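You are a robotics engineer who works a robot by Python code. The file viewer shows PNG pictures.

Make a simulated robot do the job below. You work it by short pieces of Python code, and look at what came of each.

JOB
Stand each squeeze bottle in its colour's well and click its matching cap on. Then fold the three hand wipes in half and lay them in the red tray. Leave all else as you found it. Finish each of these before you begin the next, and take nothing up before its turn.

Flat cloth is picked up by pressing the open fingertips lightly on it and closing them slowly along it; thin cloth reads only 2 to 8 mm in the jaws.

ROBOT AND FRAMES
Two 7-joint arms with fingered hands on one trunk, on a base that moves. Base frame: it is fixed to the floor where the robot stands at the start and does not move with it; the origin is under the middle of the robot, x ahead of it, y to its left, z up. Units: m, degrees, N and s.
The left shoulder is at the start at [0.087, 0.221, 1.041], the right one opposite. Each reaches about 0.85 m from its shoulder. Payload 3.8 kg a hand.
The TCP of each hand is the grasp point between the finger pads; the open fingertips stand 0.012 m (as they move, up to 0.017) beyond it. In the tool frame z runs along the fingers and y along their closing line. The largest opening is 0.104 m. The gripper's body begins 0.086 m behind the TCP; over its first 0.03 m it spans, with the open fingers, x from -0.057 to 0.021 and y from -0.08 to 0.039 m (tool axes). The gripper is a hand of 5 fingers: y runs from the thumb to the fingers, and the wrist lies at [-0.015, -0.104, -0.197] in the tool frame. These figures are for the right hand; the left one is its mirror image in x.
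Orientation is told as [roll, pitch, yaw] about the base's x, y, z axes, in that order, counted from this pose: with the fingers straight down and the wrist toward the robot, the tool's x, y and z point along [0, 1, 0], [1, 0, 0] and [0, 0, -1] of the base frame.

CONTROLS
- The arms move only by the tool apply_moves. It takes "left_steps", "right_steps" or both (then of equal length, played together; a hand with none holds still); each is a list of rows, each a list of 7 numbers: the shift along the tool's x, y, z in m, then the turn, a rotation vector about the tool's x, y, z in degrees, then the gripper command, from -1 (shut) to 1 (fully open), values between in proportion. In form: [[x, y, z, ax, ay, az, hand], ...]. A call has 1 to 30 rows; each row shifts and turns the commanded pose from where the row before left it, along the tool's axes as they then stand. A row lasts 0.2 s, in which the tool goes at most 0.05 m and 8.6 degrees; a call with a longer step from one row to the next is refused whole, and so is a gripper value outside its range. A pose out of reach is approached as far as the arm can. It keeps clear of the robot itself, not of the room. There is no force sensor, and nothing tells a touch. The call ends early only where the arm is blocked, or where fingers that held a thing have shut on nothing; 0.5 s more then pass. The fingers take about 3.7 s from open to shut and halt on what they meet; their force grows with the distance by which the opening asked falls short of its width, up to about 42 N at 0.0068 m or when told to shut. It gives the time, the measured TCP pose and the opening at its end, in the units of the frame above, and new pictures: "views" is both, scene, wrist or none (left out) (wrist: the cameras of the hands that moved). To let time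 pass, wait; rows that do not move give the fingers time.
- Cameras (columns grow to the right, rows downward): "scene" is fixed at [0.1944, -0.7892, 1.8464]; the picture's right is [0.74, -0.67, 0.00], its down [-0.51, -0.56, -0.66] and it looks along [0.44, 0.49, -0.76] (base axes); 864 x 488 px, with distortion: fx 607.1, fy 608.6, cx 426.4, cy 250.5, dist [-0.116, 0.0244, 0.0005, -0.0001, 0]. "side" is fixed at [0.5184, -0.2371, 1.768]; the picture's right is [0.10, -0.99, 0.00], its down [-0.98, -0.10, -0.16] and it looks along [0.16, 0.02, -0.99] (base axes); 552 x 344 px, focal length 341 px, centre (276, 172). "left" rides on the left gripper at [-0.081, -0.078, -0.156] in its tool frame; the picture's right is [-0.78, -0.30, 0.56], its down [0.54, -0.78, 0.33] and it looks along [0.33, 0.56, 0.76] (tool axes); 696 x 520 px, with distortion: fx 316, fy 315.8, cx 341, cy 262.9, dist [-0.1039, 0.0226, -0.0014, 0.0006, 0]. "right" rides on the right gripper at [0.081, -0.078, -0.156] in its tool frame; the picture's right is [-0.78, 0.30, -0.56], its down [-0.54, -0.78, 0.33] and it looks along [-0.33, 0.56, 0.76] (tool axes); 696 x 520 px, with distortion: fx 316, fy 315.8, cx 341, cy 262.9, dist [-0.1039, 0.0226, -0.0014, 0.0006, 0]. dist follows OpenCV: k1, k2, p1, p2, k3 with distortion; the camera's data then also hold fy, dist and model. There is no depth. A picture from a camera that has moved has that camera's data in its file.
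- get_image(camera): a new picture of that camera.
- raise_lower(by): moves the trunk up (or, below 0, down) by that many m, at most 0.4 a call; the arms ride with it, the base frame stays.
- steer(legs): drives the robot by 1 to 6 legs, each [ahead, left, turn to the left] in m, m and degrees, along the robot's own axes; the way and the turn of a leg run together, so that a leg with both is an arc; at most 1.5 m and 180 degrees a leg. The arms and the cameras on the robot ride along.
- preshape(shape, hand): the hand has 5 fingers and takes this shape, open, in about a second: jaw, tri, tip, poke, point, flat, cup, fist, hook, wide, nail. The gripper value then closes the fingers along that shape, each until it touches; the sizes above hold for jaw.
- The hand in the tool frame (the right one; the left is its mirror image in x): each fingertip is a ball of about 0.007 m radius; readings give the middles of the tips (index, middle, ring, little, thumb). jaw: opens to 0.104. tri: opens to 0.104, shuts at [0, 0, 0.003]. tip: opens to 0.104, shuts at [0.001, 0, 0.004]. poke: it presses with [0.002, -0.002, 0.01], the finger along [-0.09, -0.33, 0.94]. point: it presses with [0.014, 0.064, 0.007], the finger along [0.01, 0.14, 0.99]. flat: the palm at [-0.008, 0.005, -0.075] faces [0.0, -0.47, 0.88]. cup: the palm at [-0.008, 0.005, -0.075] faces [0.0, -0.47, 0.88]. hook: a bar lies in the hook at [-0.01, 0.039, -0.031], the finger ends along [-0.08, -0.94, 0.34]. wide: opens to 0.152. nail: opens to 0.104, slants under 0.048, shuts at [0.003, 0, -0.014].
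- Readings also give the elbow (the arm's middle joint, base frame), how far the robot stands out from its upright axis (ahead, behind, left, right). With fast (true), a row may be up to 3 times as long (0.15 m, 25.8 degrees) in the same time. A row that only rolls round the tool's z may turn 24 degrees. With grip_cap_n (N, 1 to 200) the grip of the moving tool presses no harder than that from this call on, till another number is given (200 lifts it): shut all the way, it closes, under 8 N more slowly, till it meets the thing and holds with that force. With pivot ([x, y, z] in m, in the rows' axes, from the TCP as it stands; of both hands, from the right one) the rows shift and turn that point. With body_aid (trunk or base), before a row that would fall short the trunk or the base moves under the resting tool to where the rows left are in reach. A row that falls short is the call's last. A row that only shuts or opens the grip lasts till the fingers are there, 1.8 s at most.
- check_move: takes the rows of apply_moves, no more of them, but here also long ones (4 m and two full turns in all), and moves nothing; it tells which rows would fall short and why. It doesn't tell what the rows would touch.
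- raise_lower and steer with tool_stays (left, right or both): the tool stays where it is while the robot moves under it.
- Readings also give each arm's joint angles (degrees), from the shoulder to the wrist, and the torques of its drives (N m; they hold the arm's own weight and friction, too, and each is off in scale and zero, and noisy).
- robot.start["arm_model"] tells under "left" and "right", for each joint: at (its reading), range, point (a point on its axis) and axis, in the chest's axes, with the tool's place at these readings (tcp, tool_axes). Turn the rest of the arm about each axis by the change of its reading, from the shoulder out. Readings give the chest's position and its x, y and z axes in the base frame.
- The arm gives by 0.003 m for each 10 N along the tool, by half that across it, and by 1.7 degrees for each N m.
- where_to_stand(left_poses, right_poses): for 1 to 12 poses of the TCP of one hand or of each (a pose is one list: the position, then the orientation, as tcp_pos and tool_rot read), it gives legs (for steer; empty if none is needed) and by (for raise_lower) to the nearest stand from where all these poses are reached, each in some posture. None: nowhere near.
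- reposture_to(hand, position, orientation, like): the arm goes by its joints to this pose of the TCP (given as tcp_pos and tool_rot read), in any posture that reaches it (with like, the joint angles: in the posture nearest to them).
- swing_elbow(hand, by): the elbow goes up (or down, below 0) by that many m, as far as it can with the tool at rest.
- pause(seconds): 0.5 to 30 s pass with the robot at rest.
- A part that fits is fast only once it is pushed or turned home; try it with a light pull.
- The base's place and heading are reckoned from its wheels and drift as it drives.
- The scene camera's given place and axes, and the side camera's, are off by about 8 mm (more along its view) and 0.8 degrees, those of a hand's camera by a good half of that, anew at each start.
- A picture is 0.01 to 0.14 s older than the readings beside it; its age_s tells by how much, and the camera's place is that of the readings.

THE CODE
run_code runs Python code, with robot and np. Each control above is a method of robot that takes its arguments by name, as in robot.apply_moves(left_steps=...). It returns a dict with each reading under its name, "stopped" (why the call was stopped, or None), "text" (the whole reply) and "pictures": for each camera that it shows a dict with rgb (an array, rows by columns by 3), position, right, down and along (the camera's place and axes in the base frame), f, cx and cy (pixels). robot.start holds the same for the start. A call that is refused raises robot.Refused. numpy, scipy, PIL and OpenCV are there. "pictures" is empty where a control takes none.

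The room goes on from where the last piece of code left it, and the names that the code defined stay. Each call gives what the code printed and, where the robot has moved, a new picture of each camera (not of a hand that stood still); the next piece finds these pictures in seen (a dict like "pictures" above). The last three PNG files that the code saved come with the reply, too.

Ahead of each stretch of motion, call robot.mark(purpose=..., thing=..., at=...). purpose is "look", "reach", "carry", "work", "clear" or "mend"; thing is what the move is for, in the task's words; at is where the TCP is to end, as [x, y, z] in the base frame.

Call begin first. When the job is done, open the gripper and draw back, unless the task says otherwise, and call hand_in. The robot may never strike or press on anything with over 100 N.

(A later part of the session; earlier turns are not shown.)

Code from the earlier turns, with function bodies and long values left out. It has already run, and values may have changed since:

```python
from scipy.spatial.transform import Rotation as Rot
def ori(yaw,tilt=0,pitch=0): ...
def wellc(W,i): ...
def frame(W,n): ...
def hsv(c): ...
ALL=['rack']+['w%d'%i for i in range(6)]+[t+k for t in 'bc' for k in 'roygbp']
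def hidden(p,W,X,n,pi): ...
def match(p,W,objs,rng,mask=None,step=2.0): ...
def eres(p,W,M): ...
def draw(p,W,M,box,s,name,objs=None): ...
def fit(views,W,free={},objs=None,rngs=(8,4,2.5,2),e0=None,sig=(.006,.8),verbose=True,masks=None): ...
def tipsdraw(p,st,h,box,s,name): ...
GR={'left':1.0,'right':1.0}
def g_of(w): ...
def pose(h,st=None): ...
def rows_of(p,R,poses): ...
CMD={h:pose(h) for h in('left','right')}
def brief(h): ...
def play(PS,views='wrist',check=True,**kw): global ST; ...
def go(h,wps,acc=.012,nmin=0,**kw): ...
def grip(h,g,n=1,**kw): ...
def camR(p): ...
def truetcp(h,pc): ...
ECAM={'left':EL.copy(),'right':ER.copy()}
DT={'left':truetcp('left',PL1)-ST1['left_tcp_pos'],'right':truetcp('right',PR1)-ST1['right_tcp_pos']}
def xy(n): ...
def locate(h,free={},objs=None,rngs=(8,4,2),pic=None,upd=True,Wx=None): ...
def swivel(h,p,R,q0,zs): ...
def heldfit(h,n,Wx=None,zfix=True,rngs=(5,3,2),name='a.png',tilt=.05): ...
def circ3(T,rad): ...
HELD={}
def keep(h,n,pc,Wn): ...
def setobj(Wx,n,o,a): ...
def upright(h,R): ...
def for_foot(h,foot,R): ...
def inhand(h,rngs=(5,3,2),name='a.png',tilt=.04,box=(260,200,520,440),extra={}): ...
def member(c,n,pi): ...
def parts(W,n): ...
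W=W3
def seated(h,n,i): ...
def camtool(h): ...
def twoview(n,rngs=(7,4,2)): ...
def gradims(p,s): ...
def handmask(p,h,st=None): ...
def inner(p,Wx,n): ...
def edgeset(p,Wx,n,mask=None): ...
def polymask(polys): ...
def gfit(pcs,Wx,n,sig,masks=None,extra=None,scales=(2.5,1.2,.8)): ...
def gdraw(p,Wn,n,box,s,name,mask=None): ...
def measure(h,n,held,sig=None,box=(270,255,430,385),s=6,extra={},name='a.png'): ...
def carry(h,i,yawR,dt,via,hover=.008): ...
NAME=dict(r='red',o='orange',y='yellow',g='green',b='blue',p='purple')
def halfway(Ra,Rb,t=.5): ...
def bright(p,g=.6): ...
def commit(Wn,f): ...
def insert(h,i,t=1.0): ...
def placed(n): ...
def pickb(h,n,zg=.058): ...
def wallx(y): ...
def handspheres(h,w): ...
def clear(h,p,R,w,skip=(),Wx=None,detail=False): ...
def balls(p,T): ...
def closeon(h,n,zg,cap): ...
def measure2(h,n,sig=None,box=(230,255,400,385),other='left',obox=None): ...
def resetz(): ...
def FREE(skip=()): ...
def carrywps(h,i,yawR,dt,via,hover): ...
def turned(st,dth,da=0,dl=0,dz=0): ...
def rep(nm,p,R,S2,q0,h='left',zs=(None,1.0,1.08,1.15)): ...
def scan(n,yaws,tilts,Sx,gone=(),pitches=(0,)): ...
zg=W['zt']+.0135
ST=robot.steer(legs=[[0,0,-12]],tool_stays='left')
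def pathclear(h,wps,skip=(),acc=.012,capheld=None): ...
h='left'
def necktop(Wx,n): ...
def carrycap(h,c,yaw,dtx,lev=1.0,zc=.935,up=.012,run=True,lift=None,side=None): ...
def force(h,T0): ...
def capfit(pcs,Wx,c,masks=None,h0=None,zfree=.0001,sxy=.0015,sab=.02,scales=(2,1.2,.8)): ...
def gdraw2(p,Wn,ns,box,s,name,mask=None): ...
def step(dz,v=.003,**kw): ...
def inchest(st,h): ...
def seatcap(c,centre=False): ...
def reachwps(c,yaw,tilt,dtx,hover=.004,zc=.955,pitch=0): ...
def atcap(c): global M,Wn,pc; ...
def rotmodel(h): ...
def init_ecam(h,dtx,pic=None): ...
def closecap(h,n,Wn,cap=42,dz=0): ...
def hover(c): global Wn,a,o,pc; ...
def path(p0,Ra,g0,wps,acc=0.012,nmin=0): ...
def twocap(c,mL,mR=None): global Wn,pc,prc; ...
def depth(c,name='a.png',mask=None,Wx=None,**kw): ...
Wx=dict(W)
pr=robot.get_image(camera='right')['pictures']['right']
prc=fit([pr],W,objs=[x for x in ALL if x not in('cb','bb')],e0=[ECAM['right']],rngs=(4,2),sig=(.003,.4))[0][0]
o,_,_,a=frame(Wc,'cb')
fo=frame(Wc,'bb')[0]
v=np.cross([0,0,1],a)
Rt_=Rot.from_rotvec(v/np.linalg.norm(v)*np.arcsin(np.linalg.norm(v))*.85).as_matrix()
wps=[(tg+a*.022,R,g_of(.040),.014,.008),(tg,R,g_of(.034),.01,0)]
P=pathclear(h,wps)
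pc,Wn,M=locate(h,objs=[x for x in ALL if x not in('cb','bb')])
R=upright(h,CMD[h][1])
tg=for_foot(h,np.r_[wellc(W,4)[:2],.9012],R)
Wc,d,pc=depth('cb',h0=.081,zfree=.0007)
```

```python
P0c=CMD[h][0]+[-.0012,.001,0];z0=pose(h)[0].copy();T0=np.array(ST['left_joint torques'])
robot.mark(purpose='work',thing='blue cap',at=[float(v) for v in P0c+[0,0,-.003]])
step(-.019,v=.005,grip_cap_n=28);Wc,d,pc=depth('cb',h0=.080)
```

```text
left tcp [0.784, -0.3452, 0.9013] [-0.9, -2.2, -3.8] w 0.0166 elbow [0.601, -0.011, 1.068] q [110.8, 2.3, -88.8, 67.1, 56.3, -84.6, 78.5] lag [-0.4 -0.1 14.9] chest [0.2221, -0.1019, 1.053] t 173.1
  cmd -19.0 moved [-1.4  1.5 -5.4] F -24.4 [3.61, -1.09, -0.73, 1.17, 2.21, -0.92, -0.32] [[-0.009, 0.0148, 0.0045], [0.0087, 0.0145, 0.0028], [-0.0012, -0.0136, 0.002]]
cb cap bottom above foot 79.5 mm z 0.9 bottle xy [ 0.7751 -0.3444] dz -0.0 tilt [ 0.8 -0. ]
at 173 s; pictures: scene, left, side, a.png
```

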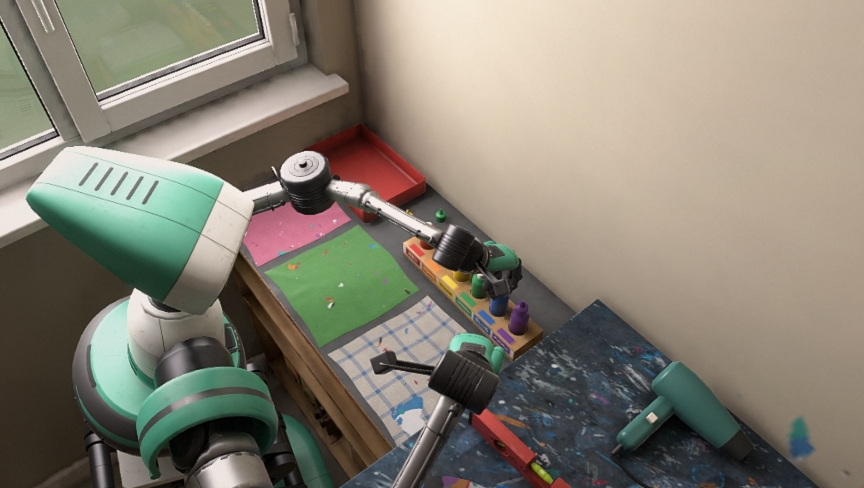

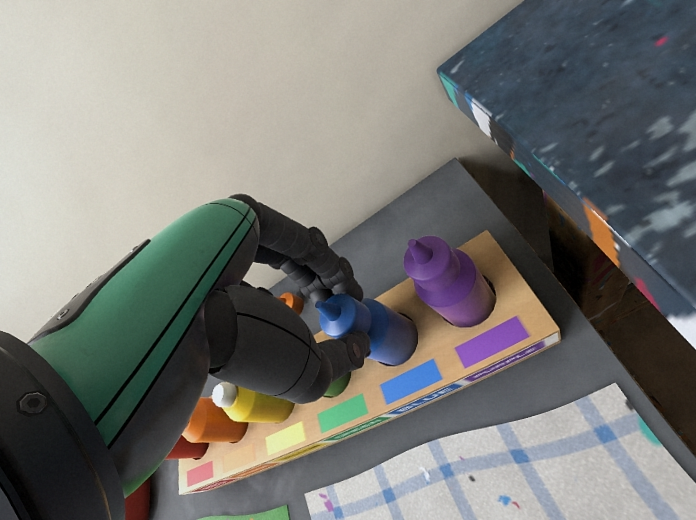

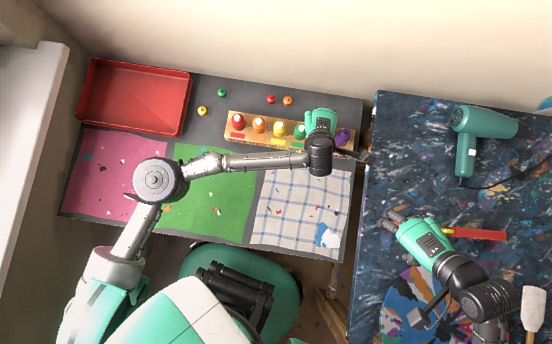

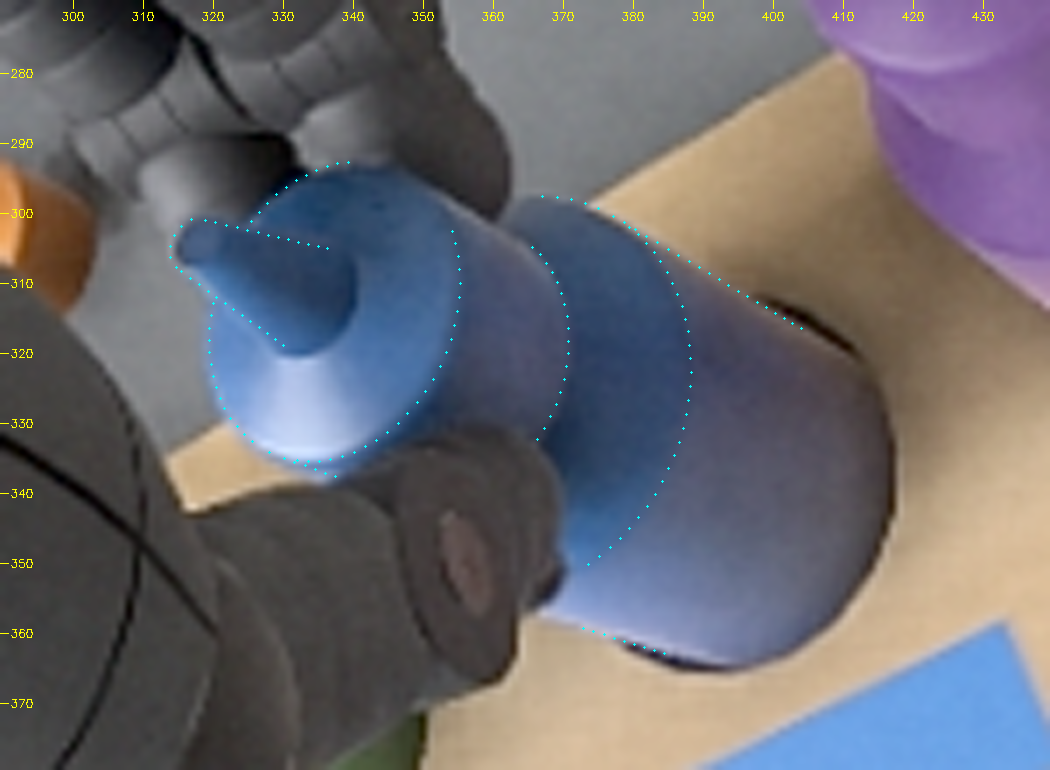

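```python
R=CMD[h][1]
play({h:[(P0c+[0,0,d_],R,-1) for d_ in(-.022,-.0235,-.019,-.012,-.006,-.002,.0005,.001)]})
print('moved',((pose(h)[0]-z0)*1000).round(1),'F',round(force(h,T0),1),[ST['left_fingertips'][i] for i in(0,1,4)])
Wx=dict(W);Wx['bbz']+=.0025
Wc,d,pc=depth('cb','a.png',Wx=Wx,zfree=.003,h0=.080)
```

```text
left tcp [0.7842, -0.3445, 0.9076] [-0.5, -1.4, -3.9] w 0.0152 elbow [0.5999, -0.0119, 1.071] q [111.4, 2.1, -87.8, 66.8, 57.0, -85.8, 77.4] lag [-0.2  0.6  1.2] chest [0.2247, -0.1031, 1.0527] t 175.2
moved [-1.2  2.2  0.9] F 2.6 [[-0.009, 0.0148, 0.0045], [0.0085, 0.015, 0.0029], [-0.0012, -0.0136, 0.002]]
cb cap bottom above foot 80.1 mm z 0.9043 bottle xy [ 0.775  -0.3432] dz 1.2 tilt [ 1.3 -0.4]
at 175 s; pictures: scene, left, side, a.png
```

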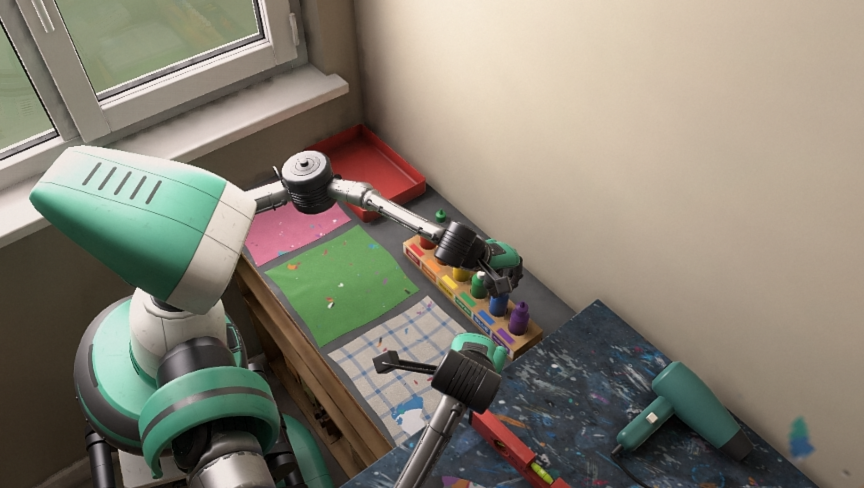

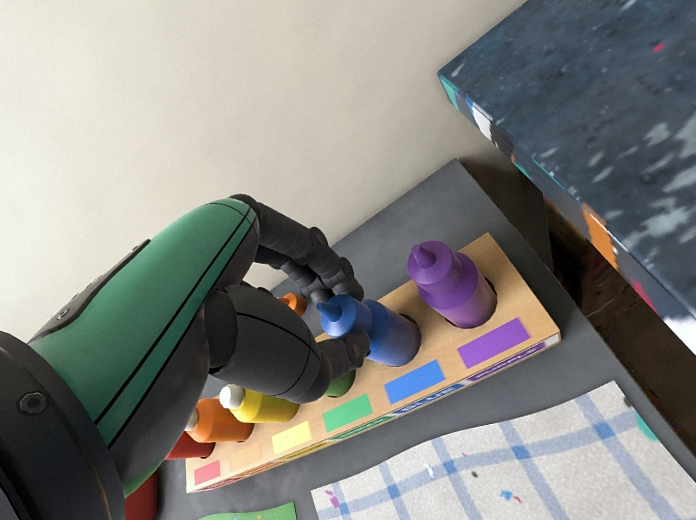

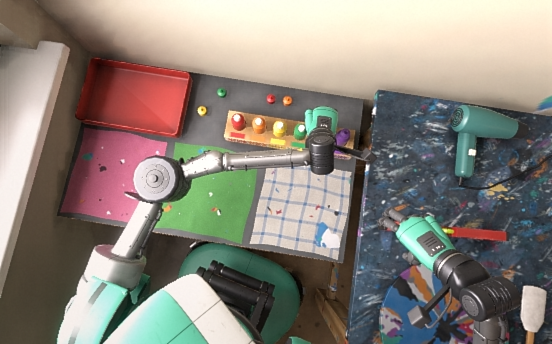

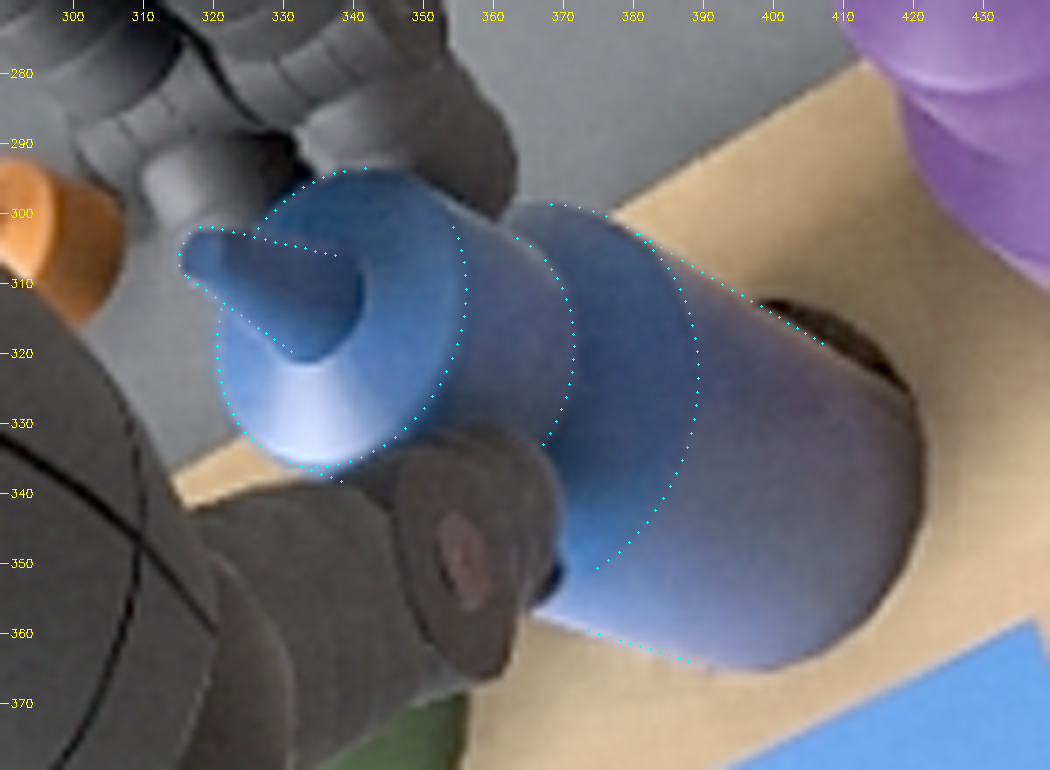

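```python
def release(c,dz=-.0045,dxy=(0,0)):
    global Wc,d,pc
    p=CMD[h][0]+[*dxy,dz];R=CMD[h][1]
    robot.mark(purpose='clear',thing=NAME[c[1]]+' cap',at=[float(v) for v in p+[0,0,.04]])
    play({h:[((p+CMD[h][0])/2,R,-1),(p,R,-1),(p,R,g_of(.038))]},check=False)
    Wc,d,pc=depth(c,mask=polymask([[(280,358),(345,358),(358,351),(372,351),(380,362),(380,400),(280,400)]]),h0=.080)
    b='b'+c[1]
    for k in 'xyab': W[b+k]=Wc[b+k]
    seatcap(c)
release('cb')
```

```text
left tcp [0.7839, -0.345, 0.9025] [-0.4, -1.4, -3.9] w 0.0392 elbow [0.601, -0.012, 1.068] q [110.9, 2.1, -88.0, 66.9, 56.6, -85.6, 77.7] lag [-0.5  0.1  0.6] chest [0.2247, -0.1031, 1.0527] t 177.2
cb cap bottom above foot 79.4 mm z 0.8999 bottle xy [ 0.7734 -0.3433] dz -0.0 tilt [0.5 0.2]
at 177 s; pictures: scene, left, side, a.png
```

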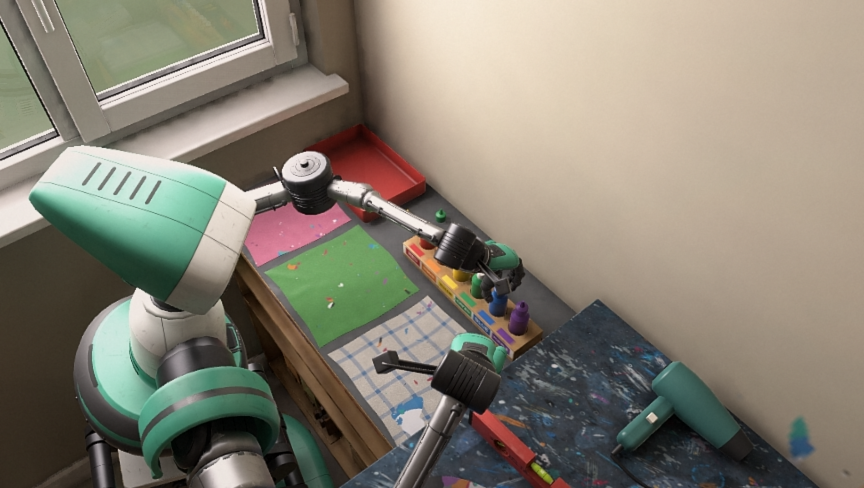

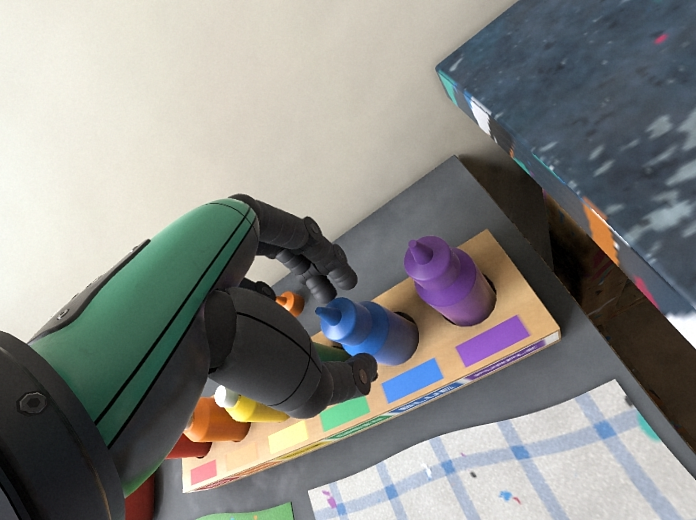

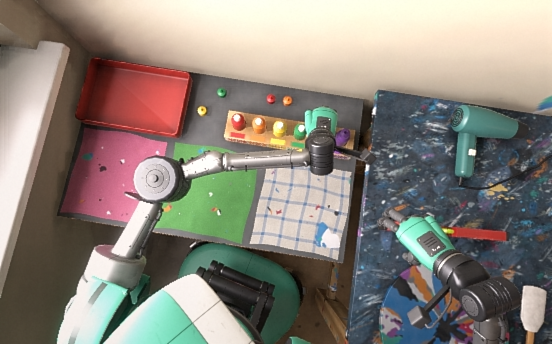

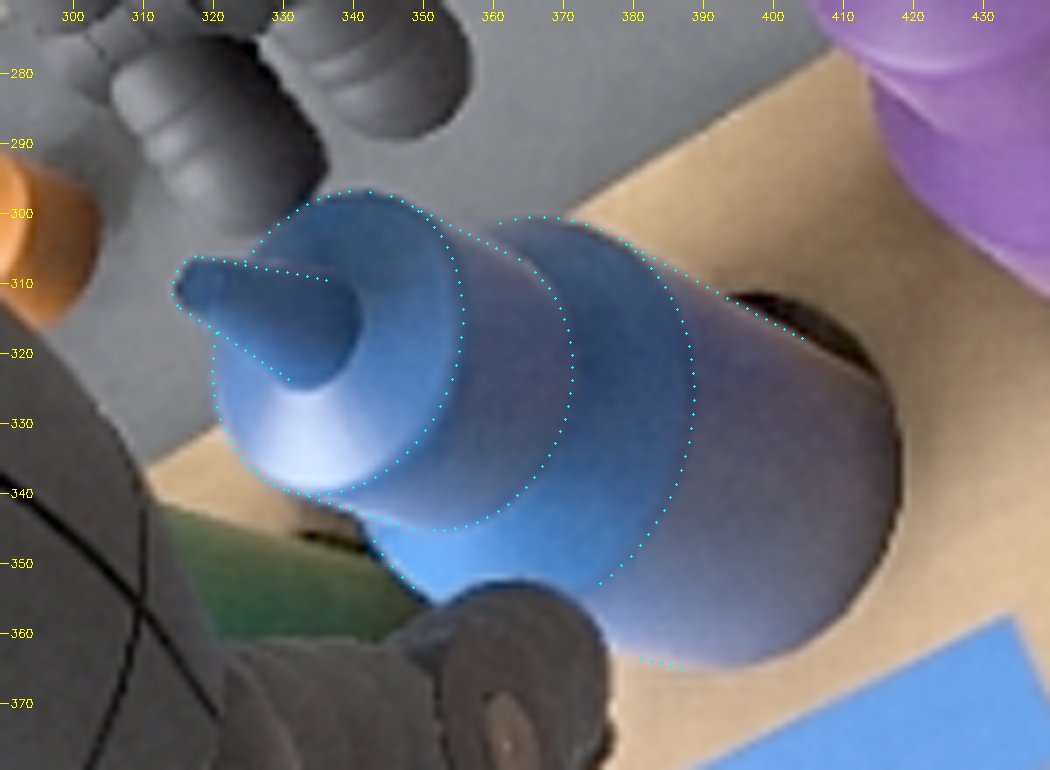

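```python
def atcap(c,dtx):
    global pc,Wn,M
    init_ecam(h,np.array(dtx));pc,Wn,M=locate(h,free={c+'x':.001,c+'y':.001});R=CMD[h][1]
    print('cap from tcp (tool)',(R.T@(np.r_[Wn[c+'x'],Wn[c+'y'],zg]-truetcp(h,pc))*1000).round(1),clear(h,truetcp(h,pc),R,ST[h+'_width'],detail=True))
    draw(pc,Wn,M,(270,240,470,400),5,'a.png')
DT[h]=np.array([-.0112,.002,.0075])
dtx=np.array((-.011,-.0025,.0095));wps=reachwps('cg',46,0,dtx,hover=.003);pathclear(h,wps)
d0=DT[h].copy();DT[h]=dtx;print('with the far offset:');P=pathclear(h,wps);DT[h]=d0
print([clear(h,p+dtx,R,.037,detail=True)[0] for p,R,g in P[-8:]])
```

```text
17 rows; clear [('cg', 2.8), ('table', 6.5), ('cb', 6.6), ('wall', 10.0), ('bb', 11.7)]
with the far offset:
17 rows; clear [('cg', 5.7), ('cb', 6.5), ('table', 8.5), ('wall', 9.5), ('bb', 12.4)]
[('wall', 15.2), ('wall', 10.9), ('wall', 9.5), ('wall', 9.5), ('wall', 9.5), ('wall', 9.5), ('cg', 6.8), ('cg', 5.7)]
at 177 s; pictures: none, as the robot has not moved
```

```python
wps=reachwps('cg',46,0,dtx,hover=.003,pitch=-4);P=path(*CMD[h],GR[h],wps);print([clear(h,p+dtx,R,.037,detail=True)[0] for p,R,g in P[-8:]])
robot.mark(purpose='reach',thing='green cap',at=[float(v) for v in wps[-1][0]])
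if go(h,wps): atcap('cg',dtx)
```

```text
[('wall', 17.0), ('wall', 12.7), ('wall', 11.3), ('wall', 11.3), ('wall', 11.3), ('wall', 11.3), ('cg', 6.4), ('cg', 5.8)]
left tcp [0.899, -0.0487, 0.8165] [-0.2, -3.8, 46.1] w 0.0377 elbow [0.6159, 0.134, 1.034] q [104.7, 31.2, -94.8, 74.0, 51.1, -96.1, 105.0] lag [-0.9  0.2  0.6] chest [0.2246, -0.103, 1.0529] t 181.5
cam [-12.4   2.8  -0.9] [ 0.75 -0.08  0.36] n 90 mad 0.21
true tcp [ 0.8873 -0.0523  0.827 ] d told [-11.7  -3.6  10.5] d cmd [-12.6  -3.4  11.1]
cap from tcp (tool) [-1.1  1.6  4.7] [('cg', 6.2), ('table', 8.5), ('wall', 12.7), ('rack', 22.8)]
at 182 s; pictures: scene, left, side, a.png
```

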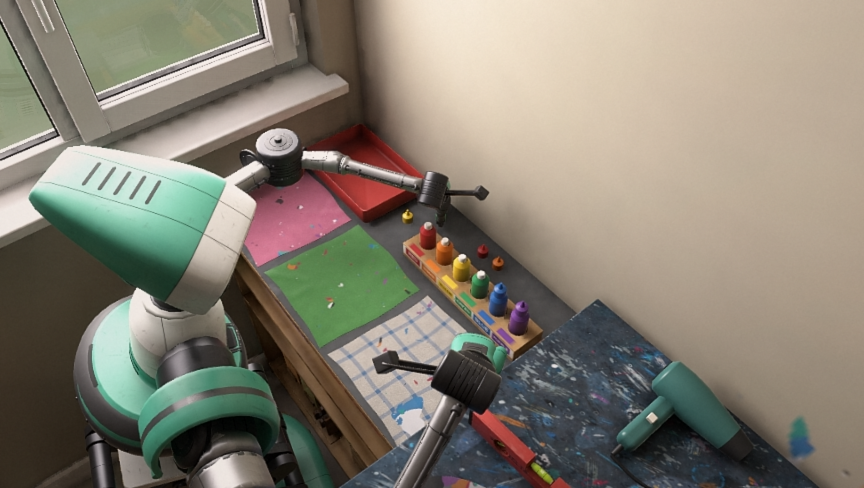

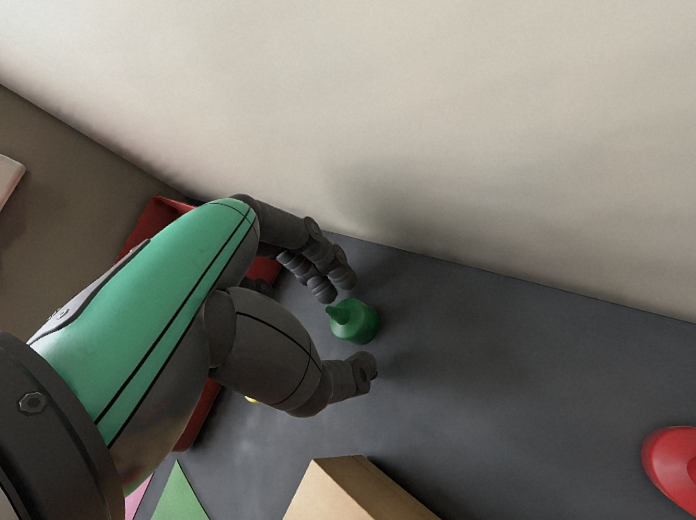

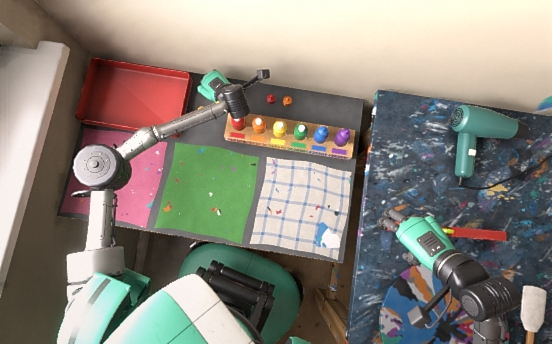

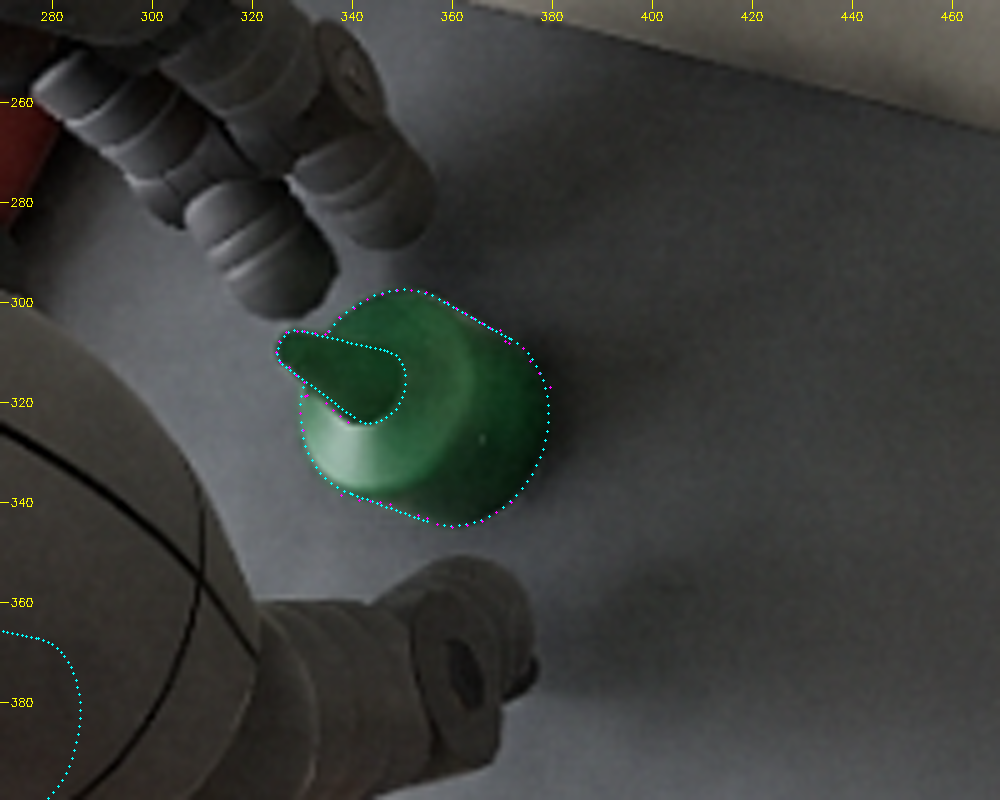

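```python
def closecap(h,n,Wn,cap=20,dz=0):
    R=CMD[h][1];tg=np.r_[Wn[n+'x'],Wn[n+'y'],zg+dz]-DT[h]-.0009*R[:,1]-.0002*R[:,0]
    tg[:2]-=(R[:2,2]*.003);mid=(CMD[h][0]*.35+tg*.65)
    play({h:[(mid,R,GR[h]),(tg,R,GR[h]),(tg,R,-1)]},check=False,grip_cap_n=cap)
    T=ST[h+'_fingertips'];print(T[0],T[1],T[4]);W[n+'x'],W[n+'y']=Wn[n+'x'],Wn[n+'y']
    r=measure(h,n,False,sig=dict(x=.002,y=.002,z=.0004,a=.05,b=.05),box=(280,250,420,390),s=7,name='a.png');print(HELD[h]['ot'],HELD[h]['at']);return r
pc,Wn,o,a=closecap(h,'cg',Wn)
```

```text
left tcp [0.9003, -0.0487, 0.8122] [-0.2, -3.8, 46.1] w 0.0163 elbow [0.616, 0.1331, 1.032] q [104.3, 30.9, -94.9, 73.4, 50.8, -95.7, 105.0] lag [-1.1  0.5  1. ] chest [0.2245, -0.103, 1.0529] t 183.8
[-0.0083, 0.0137, 0.0028] [0.0079, 0.0139, 0.0038] [-0.0005, -0.0188, 0.0027]
cam [-12.4   2.2  -0.1] [0.98 0.01 0.39] n 49 mad 0.17
true tcp [ 0.8884 -0.0522  0.8237] d told [-11.9  -3.5  11.5] d cmd [-12.9  -3.   12.5]
cg foot [ 0.8896 -0.0521  0.809 ] shift [ 0.1 -0.5  0.1] tilt [-4.67 -1.48] axis at tcp (tool) [-0.2 -0.3 -0. ]
[-0.0008 -0.0002  0.0148] [ 0.0407 -0.0056 -0.9992]
at 184 s; pictures: scene, left, side, a.png
```

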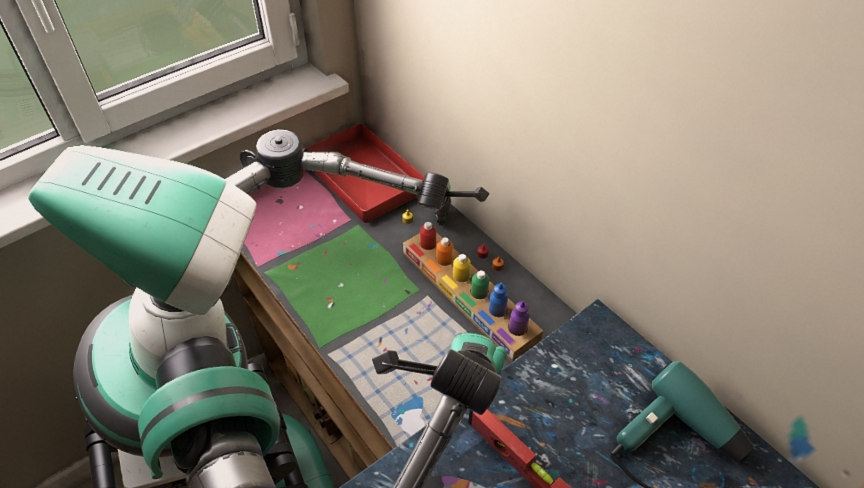

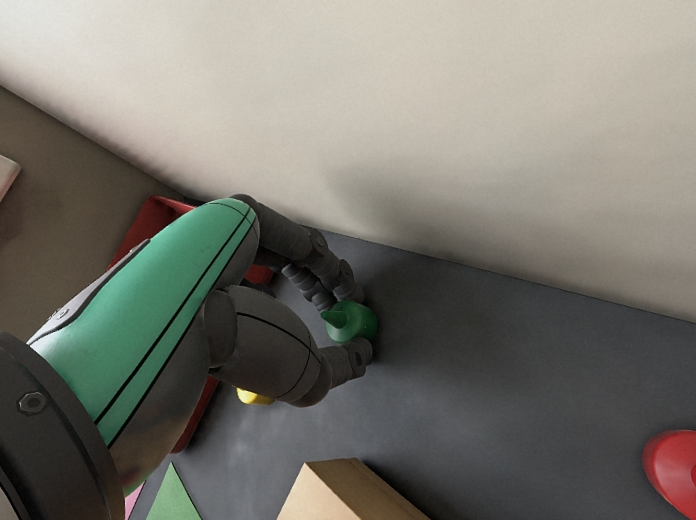

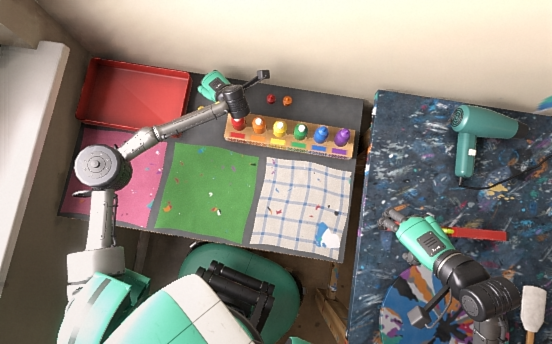

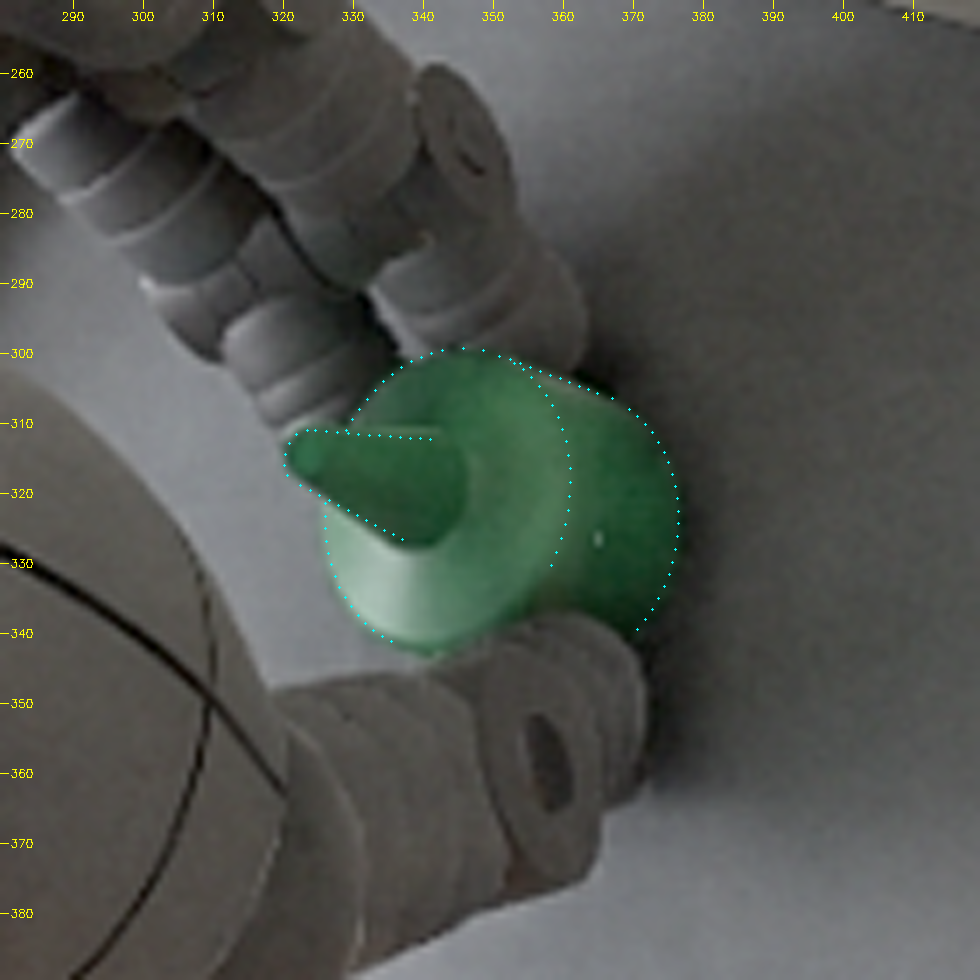

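```python
DT[h]=np.array([-.0126,-.0034,.011])
if carrycap(h,'cg',-4,(-.0108,0.0015,.0078),lev=1,up=.010): hover('cg');print([ST['left_fingertips'][i] for i in(0,1,4)])
```

```text
15 rows; clear [('table', 10.9), ('wall', 14.2), ('bg', 19.4), ('br', 26.7), ('rack', 28.3)]
[114.  13. -87.  78.  60. -90.  75.] 0.0 [0.613 0.045 1.083] 0.518 [ 2.3  0.3 -4.1]
left tcp [0.7891, -0.2874, 0.9266] [2.1, 0.4, -3.9] w 0.0163 elbow [0.612, 0.0349, 1.083] q [113.9, 11.5, -87.3, 76.0, 60.7, -89.7, 74.9] lag [-0.8  0.5  0.4] chest [0.2247, -0.1032, 1.0524] t 187.1
cam [-8.6  4.3 -4.9] [ 0.73 -1.09  0.25] n 393 mad 0.19
true tcp [ 0.7777 -0.287   0.9345] d told [-11.4   0.4   7.9] d cmd [-12.1   0.9   8.2]
cg foot [ 0.7767 -0.2872  0.9201] shift [-0.8 -0.1  0.5] tilt [ 1.55 -0.02] axis at tcp (tool) [-0.3 -0.6 -0. ]
neck [ 0.7781 -0.2872  0.9092] [-0.5 -0.5] cap-neck [-1.4  0.  10.9] neck-well [-0.3 -0.2 60.6]
[[-0.0083, 0.0137, 0.0028], [0.0079, 0.0139, 0.0038], [-0.0008, -0.0187, 0.0027]]
at 187 s; pictures: scene, left, side, a.png
```

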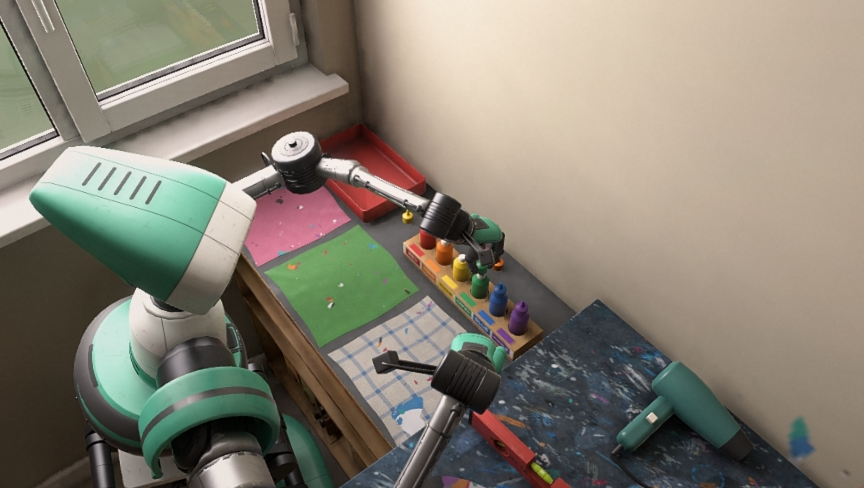

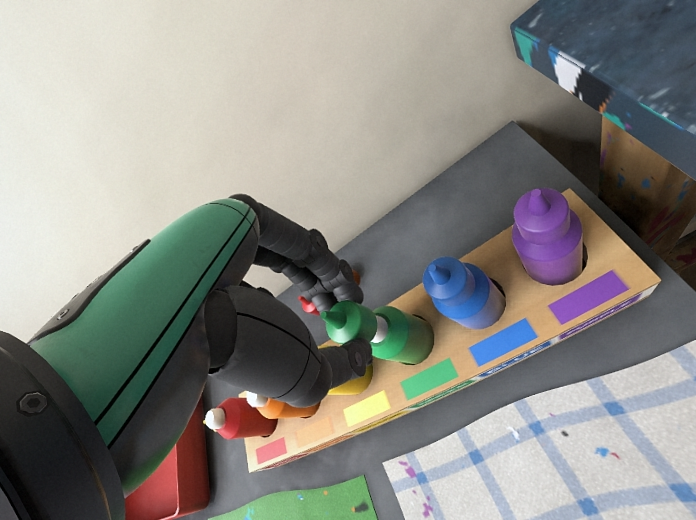

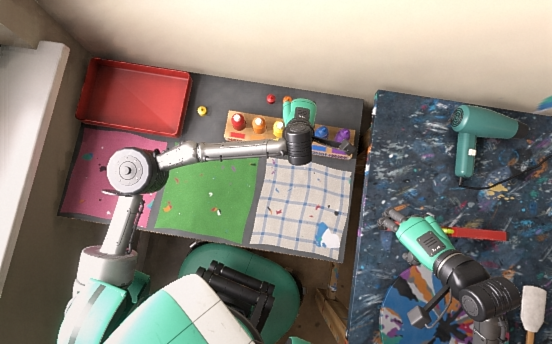

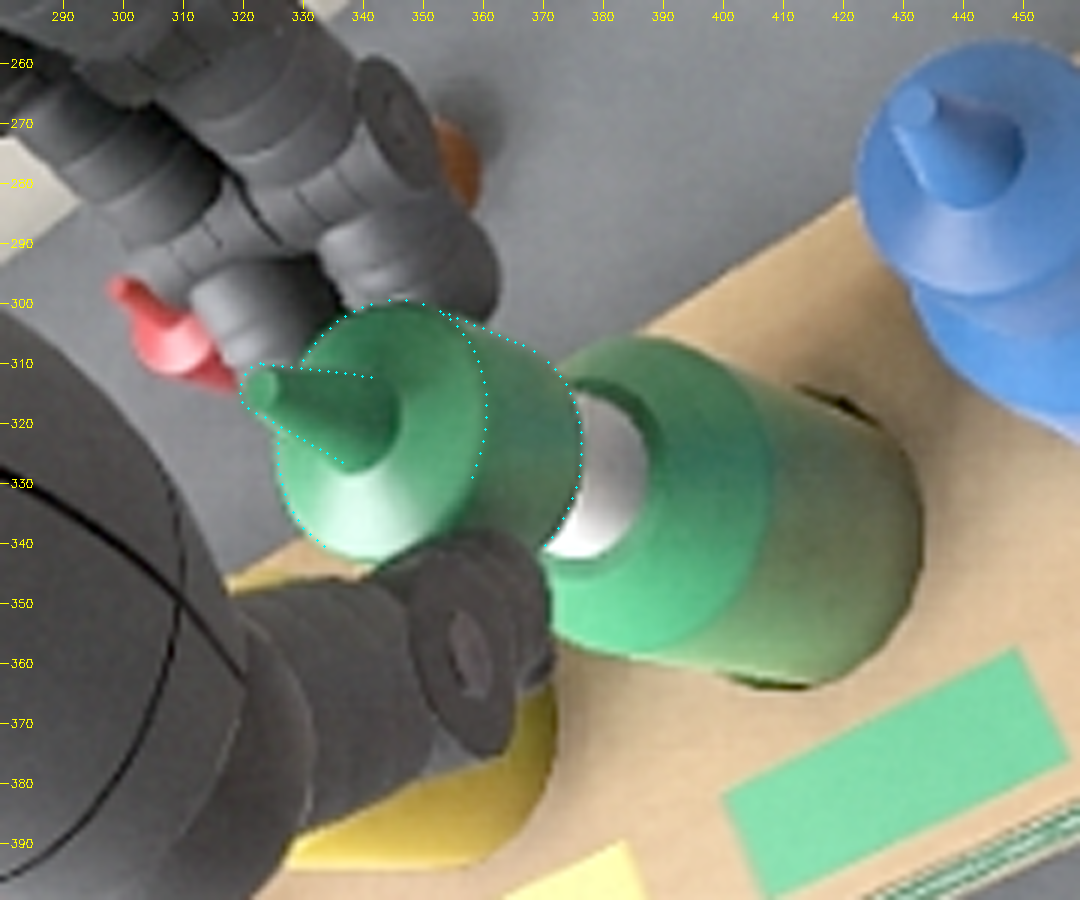

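```python
def presscap(c,dz=-.021):
    global P0c,z0,T0,Wc,d,pc
    b='b'+c[1];commit(Wn,FREE());R=halfway(CMD[h][1],upright(h,CMD[h][1]),.7);nt,ab=necktop(W,b);nt=nt+[.0003,.0003,0];rest=nt-ab*(W['hn']-.0808)
    l0=pose(h)[0]-CMD[h][0];T0=np.array(ST[h+'_joint torques'])
    robot.mark(purpose='work',thing=NAME[c[1]]+' cap',at=[float(v) for v in for_foot(h,rest,R)-[0,0,.003]])
    if not go(h,[(for_foot(h,nt+[0,0,.003],R),R,None,.006,.002),(for_foot(h,rest,R),R,None,.005)],views=None) : return False
    dl=pose(h)[0]-CMD[h][0]-l0;print('extra lag',(dl*1000).round(1),'F',round(force(h,T0),1),[ST['left_fingertips'][i] for i in(0,1,4)])
    if dl[2]>.0028: return False
    P0c=CMD[h][0].copy()+[-.0005,0,0];z0=pose(h)[0].copy()
    step(dz,v=.005,grip_cap_n=28);Wc,d,pc=depth(c,h0=.080);return True
presscap('cg')
```

```text
rack 0.7803 -0.2585 -3.88 bg top [-0.3 -0.2 60.6] bp top [ 1.3  0.6 60.6] bo top [-0.   0.8 60.6] br top [ 0.6  2.5 60.6] bb top [-1.2  1.1 60.6] by top [-0.4  1.1 59.9]
left tcp [0.7905, -0.2868, 0.9081] [2.3, -0.6, -3.8] w 0.0163 elbow [0.614, 0.037, 1.0739] q [112.2, 12.1, -88.4, 77.6, 58.5, -88.5, 76.6] lag [-0.8  0.7  0.7] chest [0.2248, -0.1032, 1.0524] t 188.3
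extra lag [-0.1  0.3  0.3] F 0.1 [[-0.0083, 0.0137, 0.0028], [0.0079, 0.0139, 0.0038], [-0.0008, -0.0187, 0.0027]]
left tcp [0.795, -0.2843, 0.8964] [2.0, -1.4, -3.6] w 0.0074 elbow [0.6141, 0.0402, 1.0711] q [111.6, 12.6, -90.0, 78.0, 57.5, -86.8, 77.9] lag [ 4.2  3.2 10. ] chest [0.2244, -0.1016, 1.053] t 189.7
  cmd -21.0 moved [  4.5   2.5 -11.7] F -16.0 [8.72, -5.87, 4.12, 4.06, 2.64, 0.59, -0.18] [[-0.0084, 0.0054, 0.0016], [0.0093, 0.0059, 0.0015], [0.0043, -0.0022, -0.0011]]
cg cap bottom above foot 87.4 mm z 0.9079 bottle xy [ 0.7808 -0.2865] dz -0.0 tilt [-0.7  1.7]
at 190 s; pictures: scene, left, side, a.png
```

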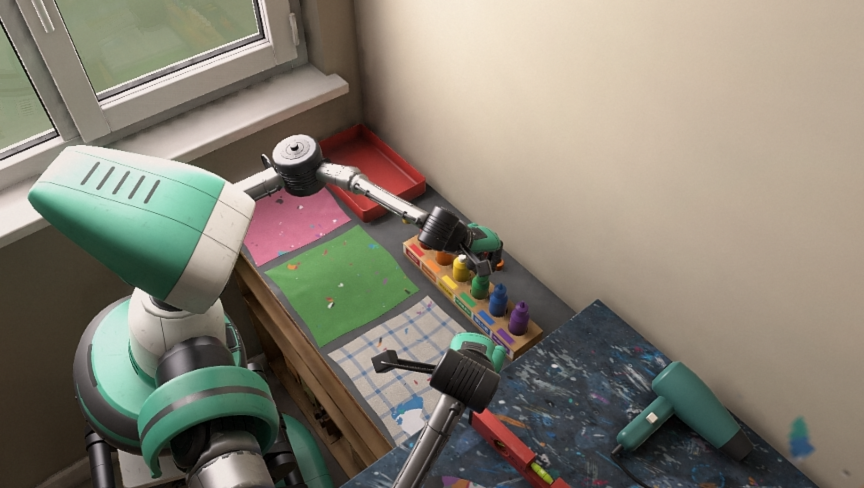

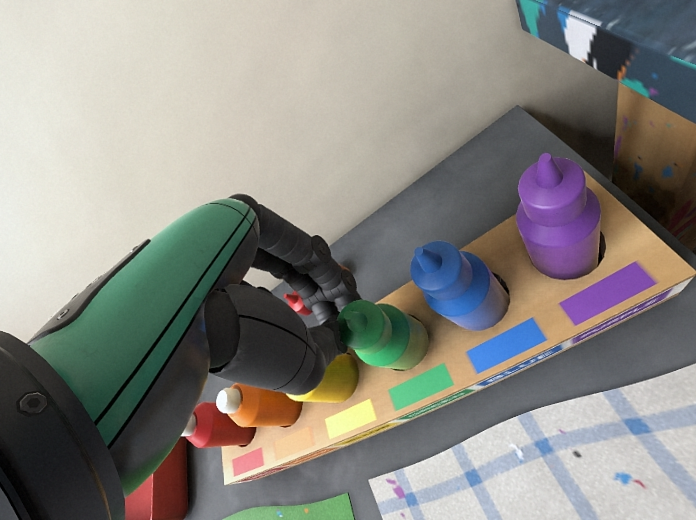

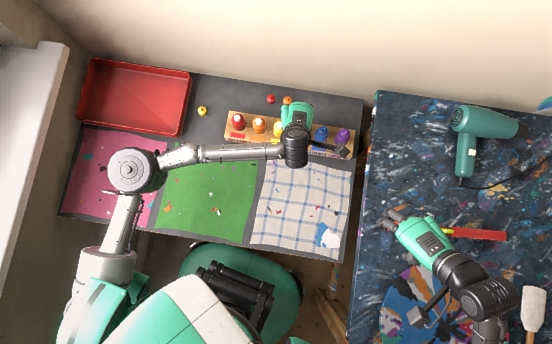

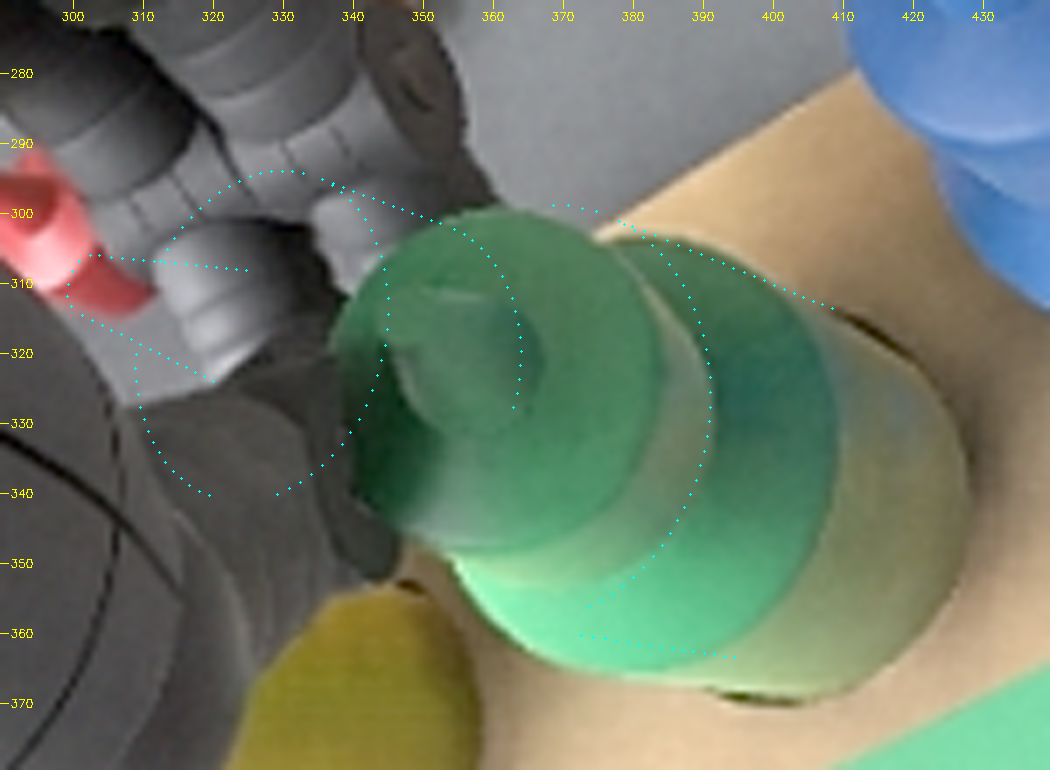

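```python
pc,Wn,M=locate(h,objs=[x for x in ALL if x not in('cg','bg')],free=dict(rx=.003,ry=.003,ra=.015),upd=False);print('rack',Wn['rx'],Wn['ry'],np.degrees(Wn['ra']),'was',W['rx'],W['ry'],np.degrees(W['ra']))
pr=robot.get_image(camera='right')['pictures']['right']
ps_,Wr,E,_=fit([pr],W,free=dict(rx=.003,ry=.003,ra=.015),objs=[x for x in ALL if x not in('cg','bg')],e0=[ECAM['right']],rngs=(4,2),sig=(.001,.1));prc=ps_[0];print('rack by right cam',Wr['rx'],Wr['ry'],np.degrees(Wr['ra']))
Wx=dict(Wn);Wx['bgx']+=-.002;Wx['bgy']-=.007;Wx['bga']=-.05;Wx['bgb']=-.15
Wc,d=capfit([pc],Wx,'cg',[None],sxy=.003,sab=.06,zfree=.001,scales=(4,3,2,1.2,.8));gdraw2(pc,Wc,['bg','cg'],(300,260,450,390),6,'a.png')
gdraw2(prc,Wc,['bg','cg'],(295,105,385,195),10,'b.png')
print('well',wellc(Wn,3),'foot',frame(Wc,'bg')[0],'cap',frame(Wc,'cg')[0],'tool',(CMD[h][1].T@(frame(Wc,'cg')[0]-truetcp(h,pc))*1000).round(1))
```

```text
cam [-7.4  4.8 -3.8] [ 0.71 -0.88  0.17] n 387 mad 0.27
true tcp [ 0.784  -0.2834  0.905 ] d told [-11.    0.9   8.6] d cmd [-6.9  4.1 18.6]
rack 0.7802040866824644 -0.25860146988333765 -3.95100687311846 was 0.7803358103861368 -0.2585447503508597 -3.884373119399147
cam [-4.9  0.2 -0.4] [ 0.62 -0.28 -0.94] n 319 mad 0.21
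rack by right cam 0.7809908604720358 -0.2590151748742366 -3.856279783233316
cg cap bottom above foot 85.5 mm z 0.9053 bottle xy [ 0.7747 -0.2907] dz 0.2 tilt [ -9.3 -12.4]
well [ 0.7782 -0.287   0.8486] foot [ 0.7841 -0.2782  0.8227] cap [ 0.7707 -0.296   0.9053] tool [-13.5 -12.4  -1. ]
at 190 s; pictures: a.png, b.png
```

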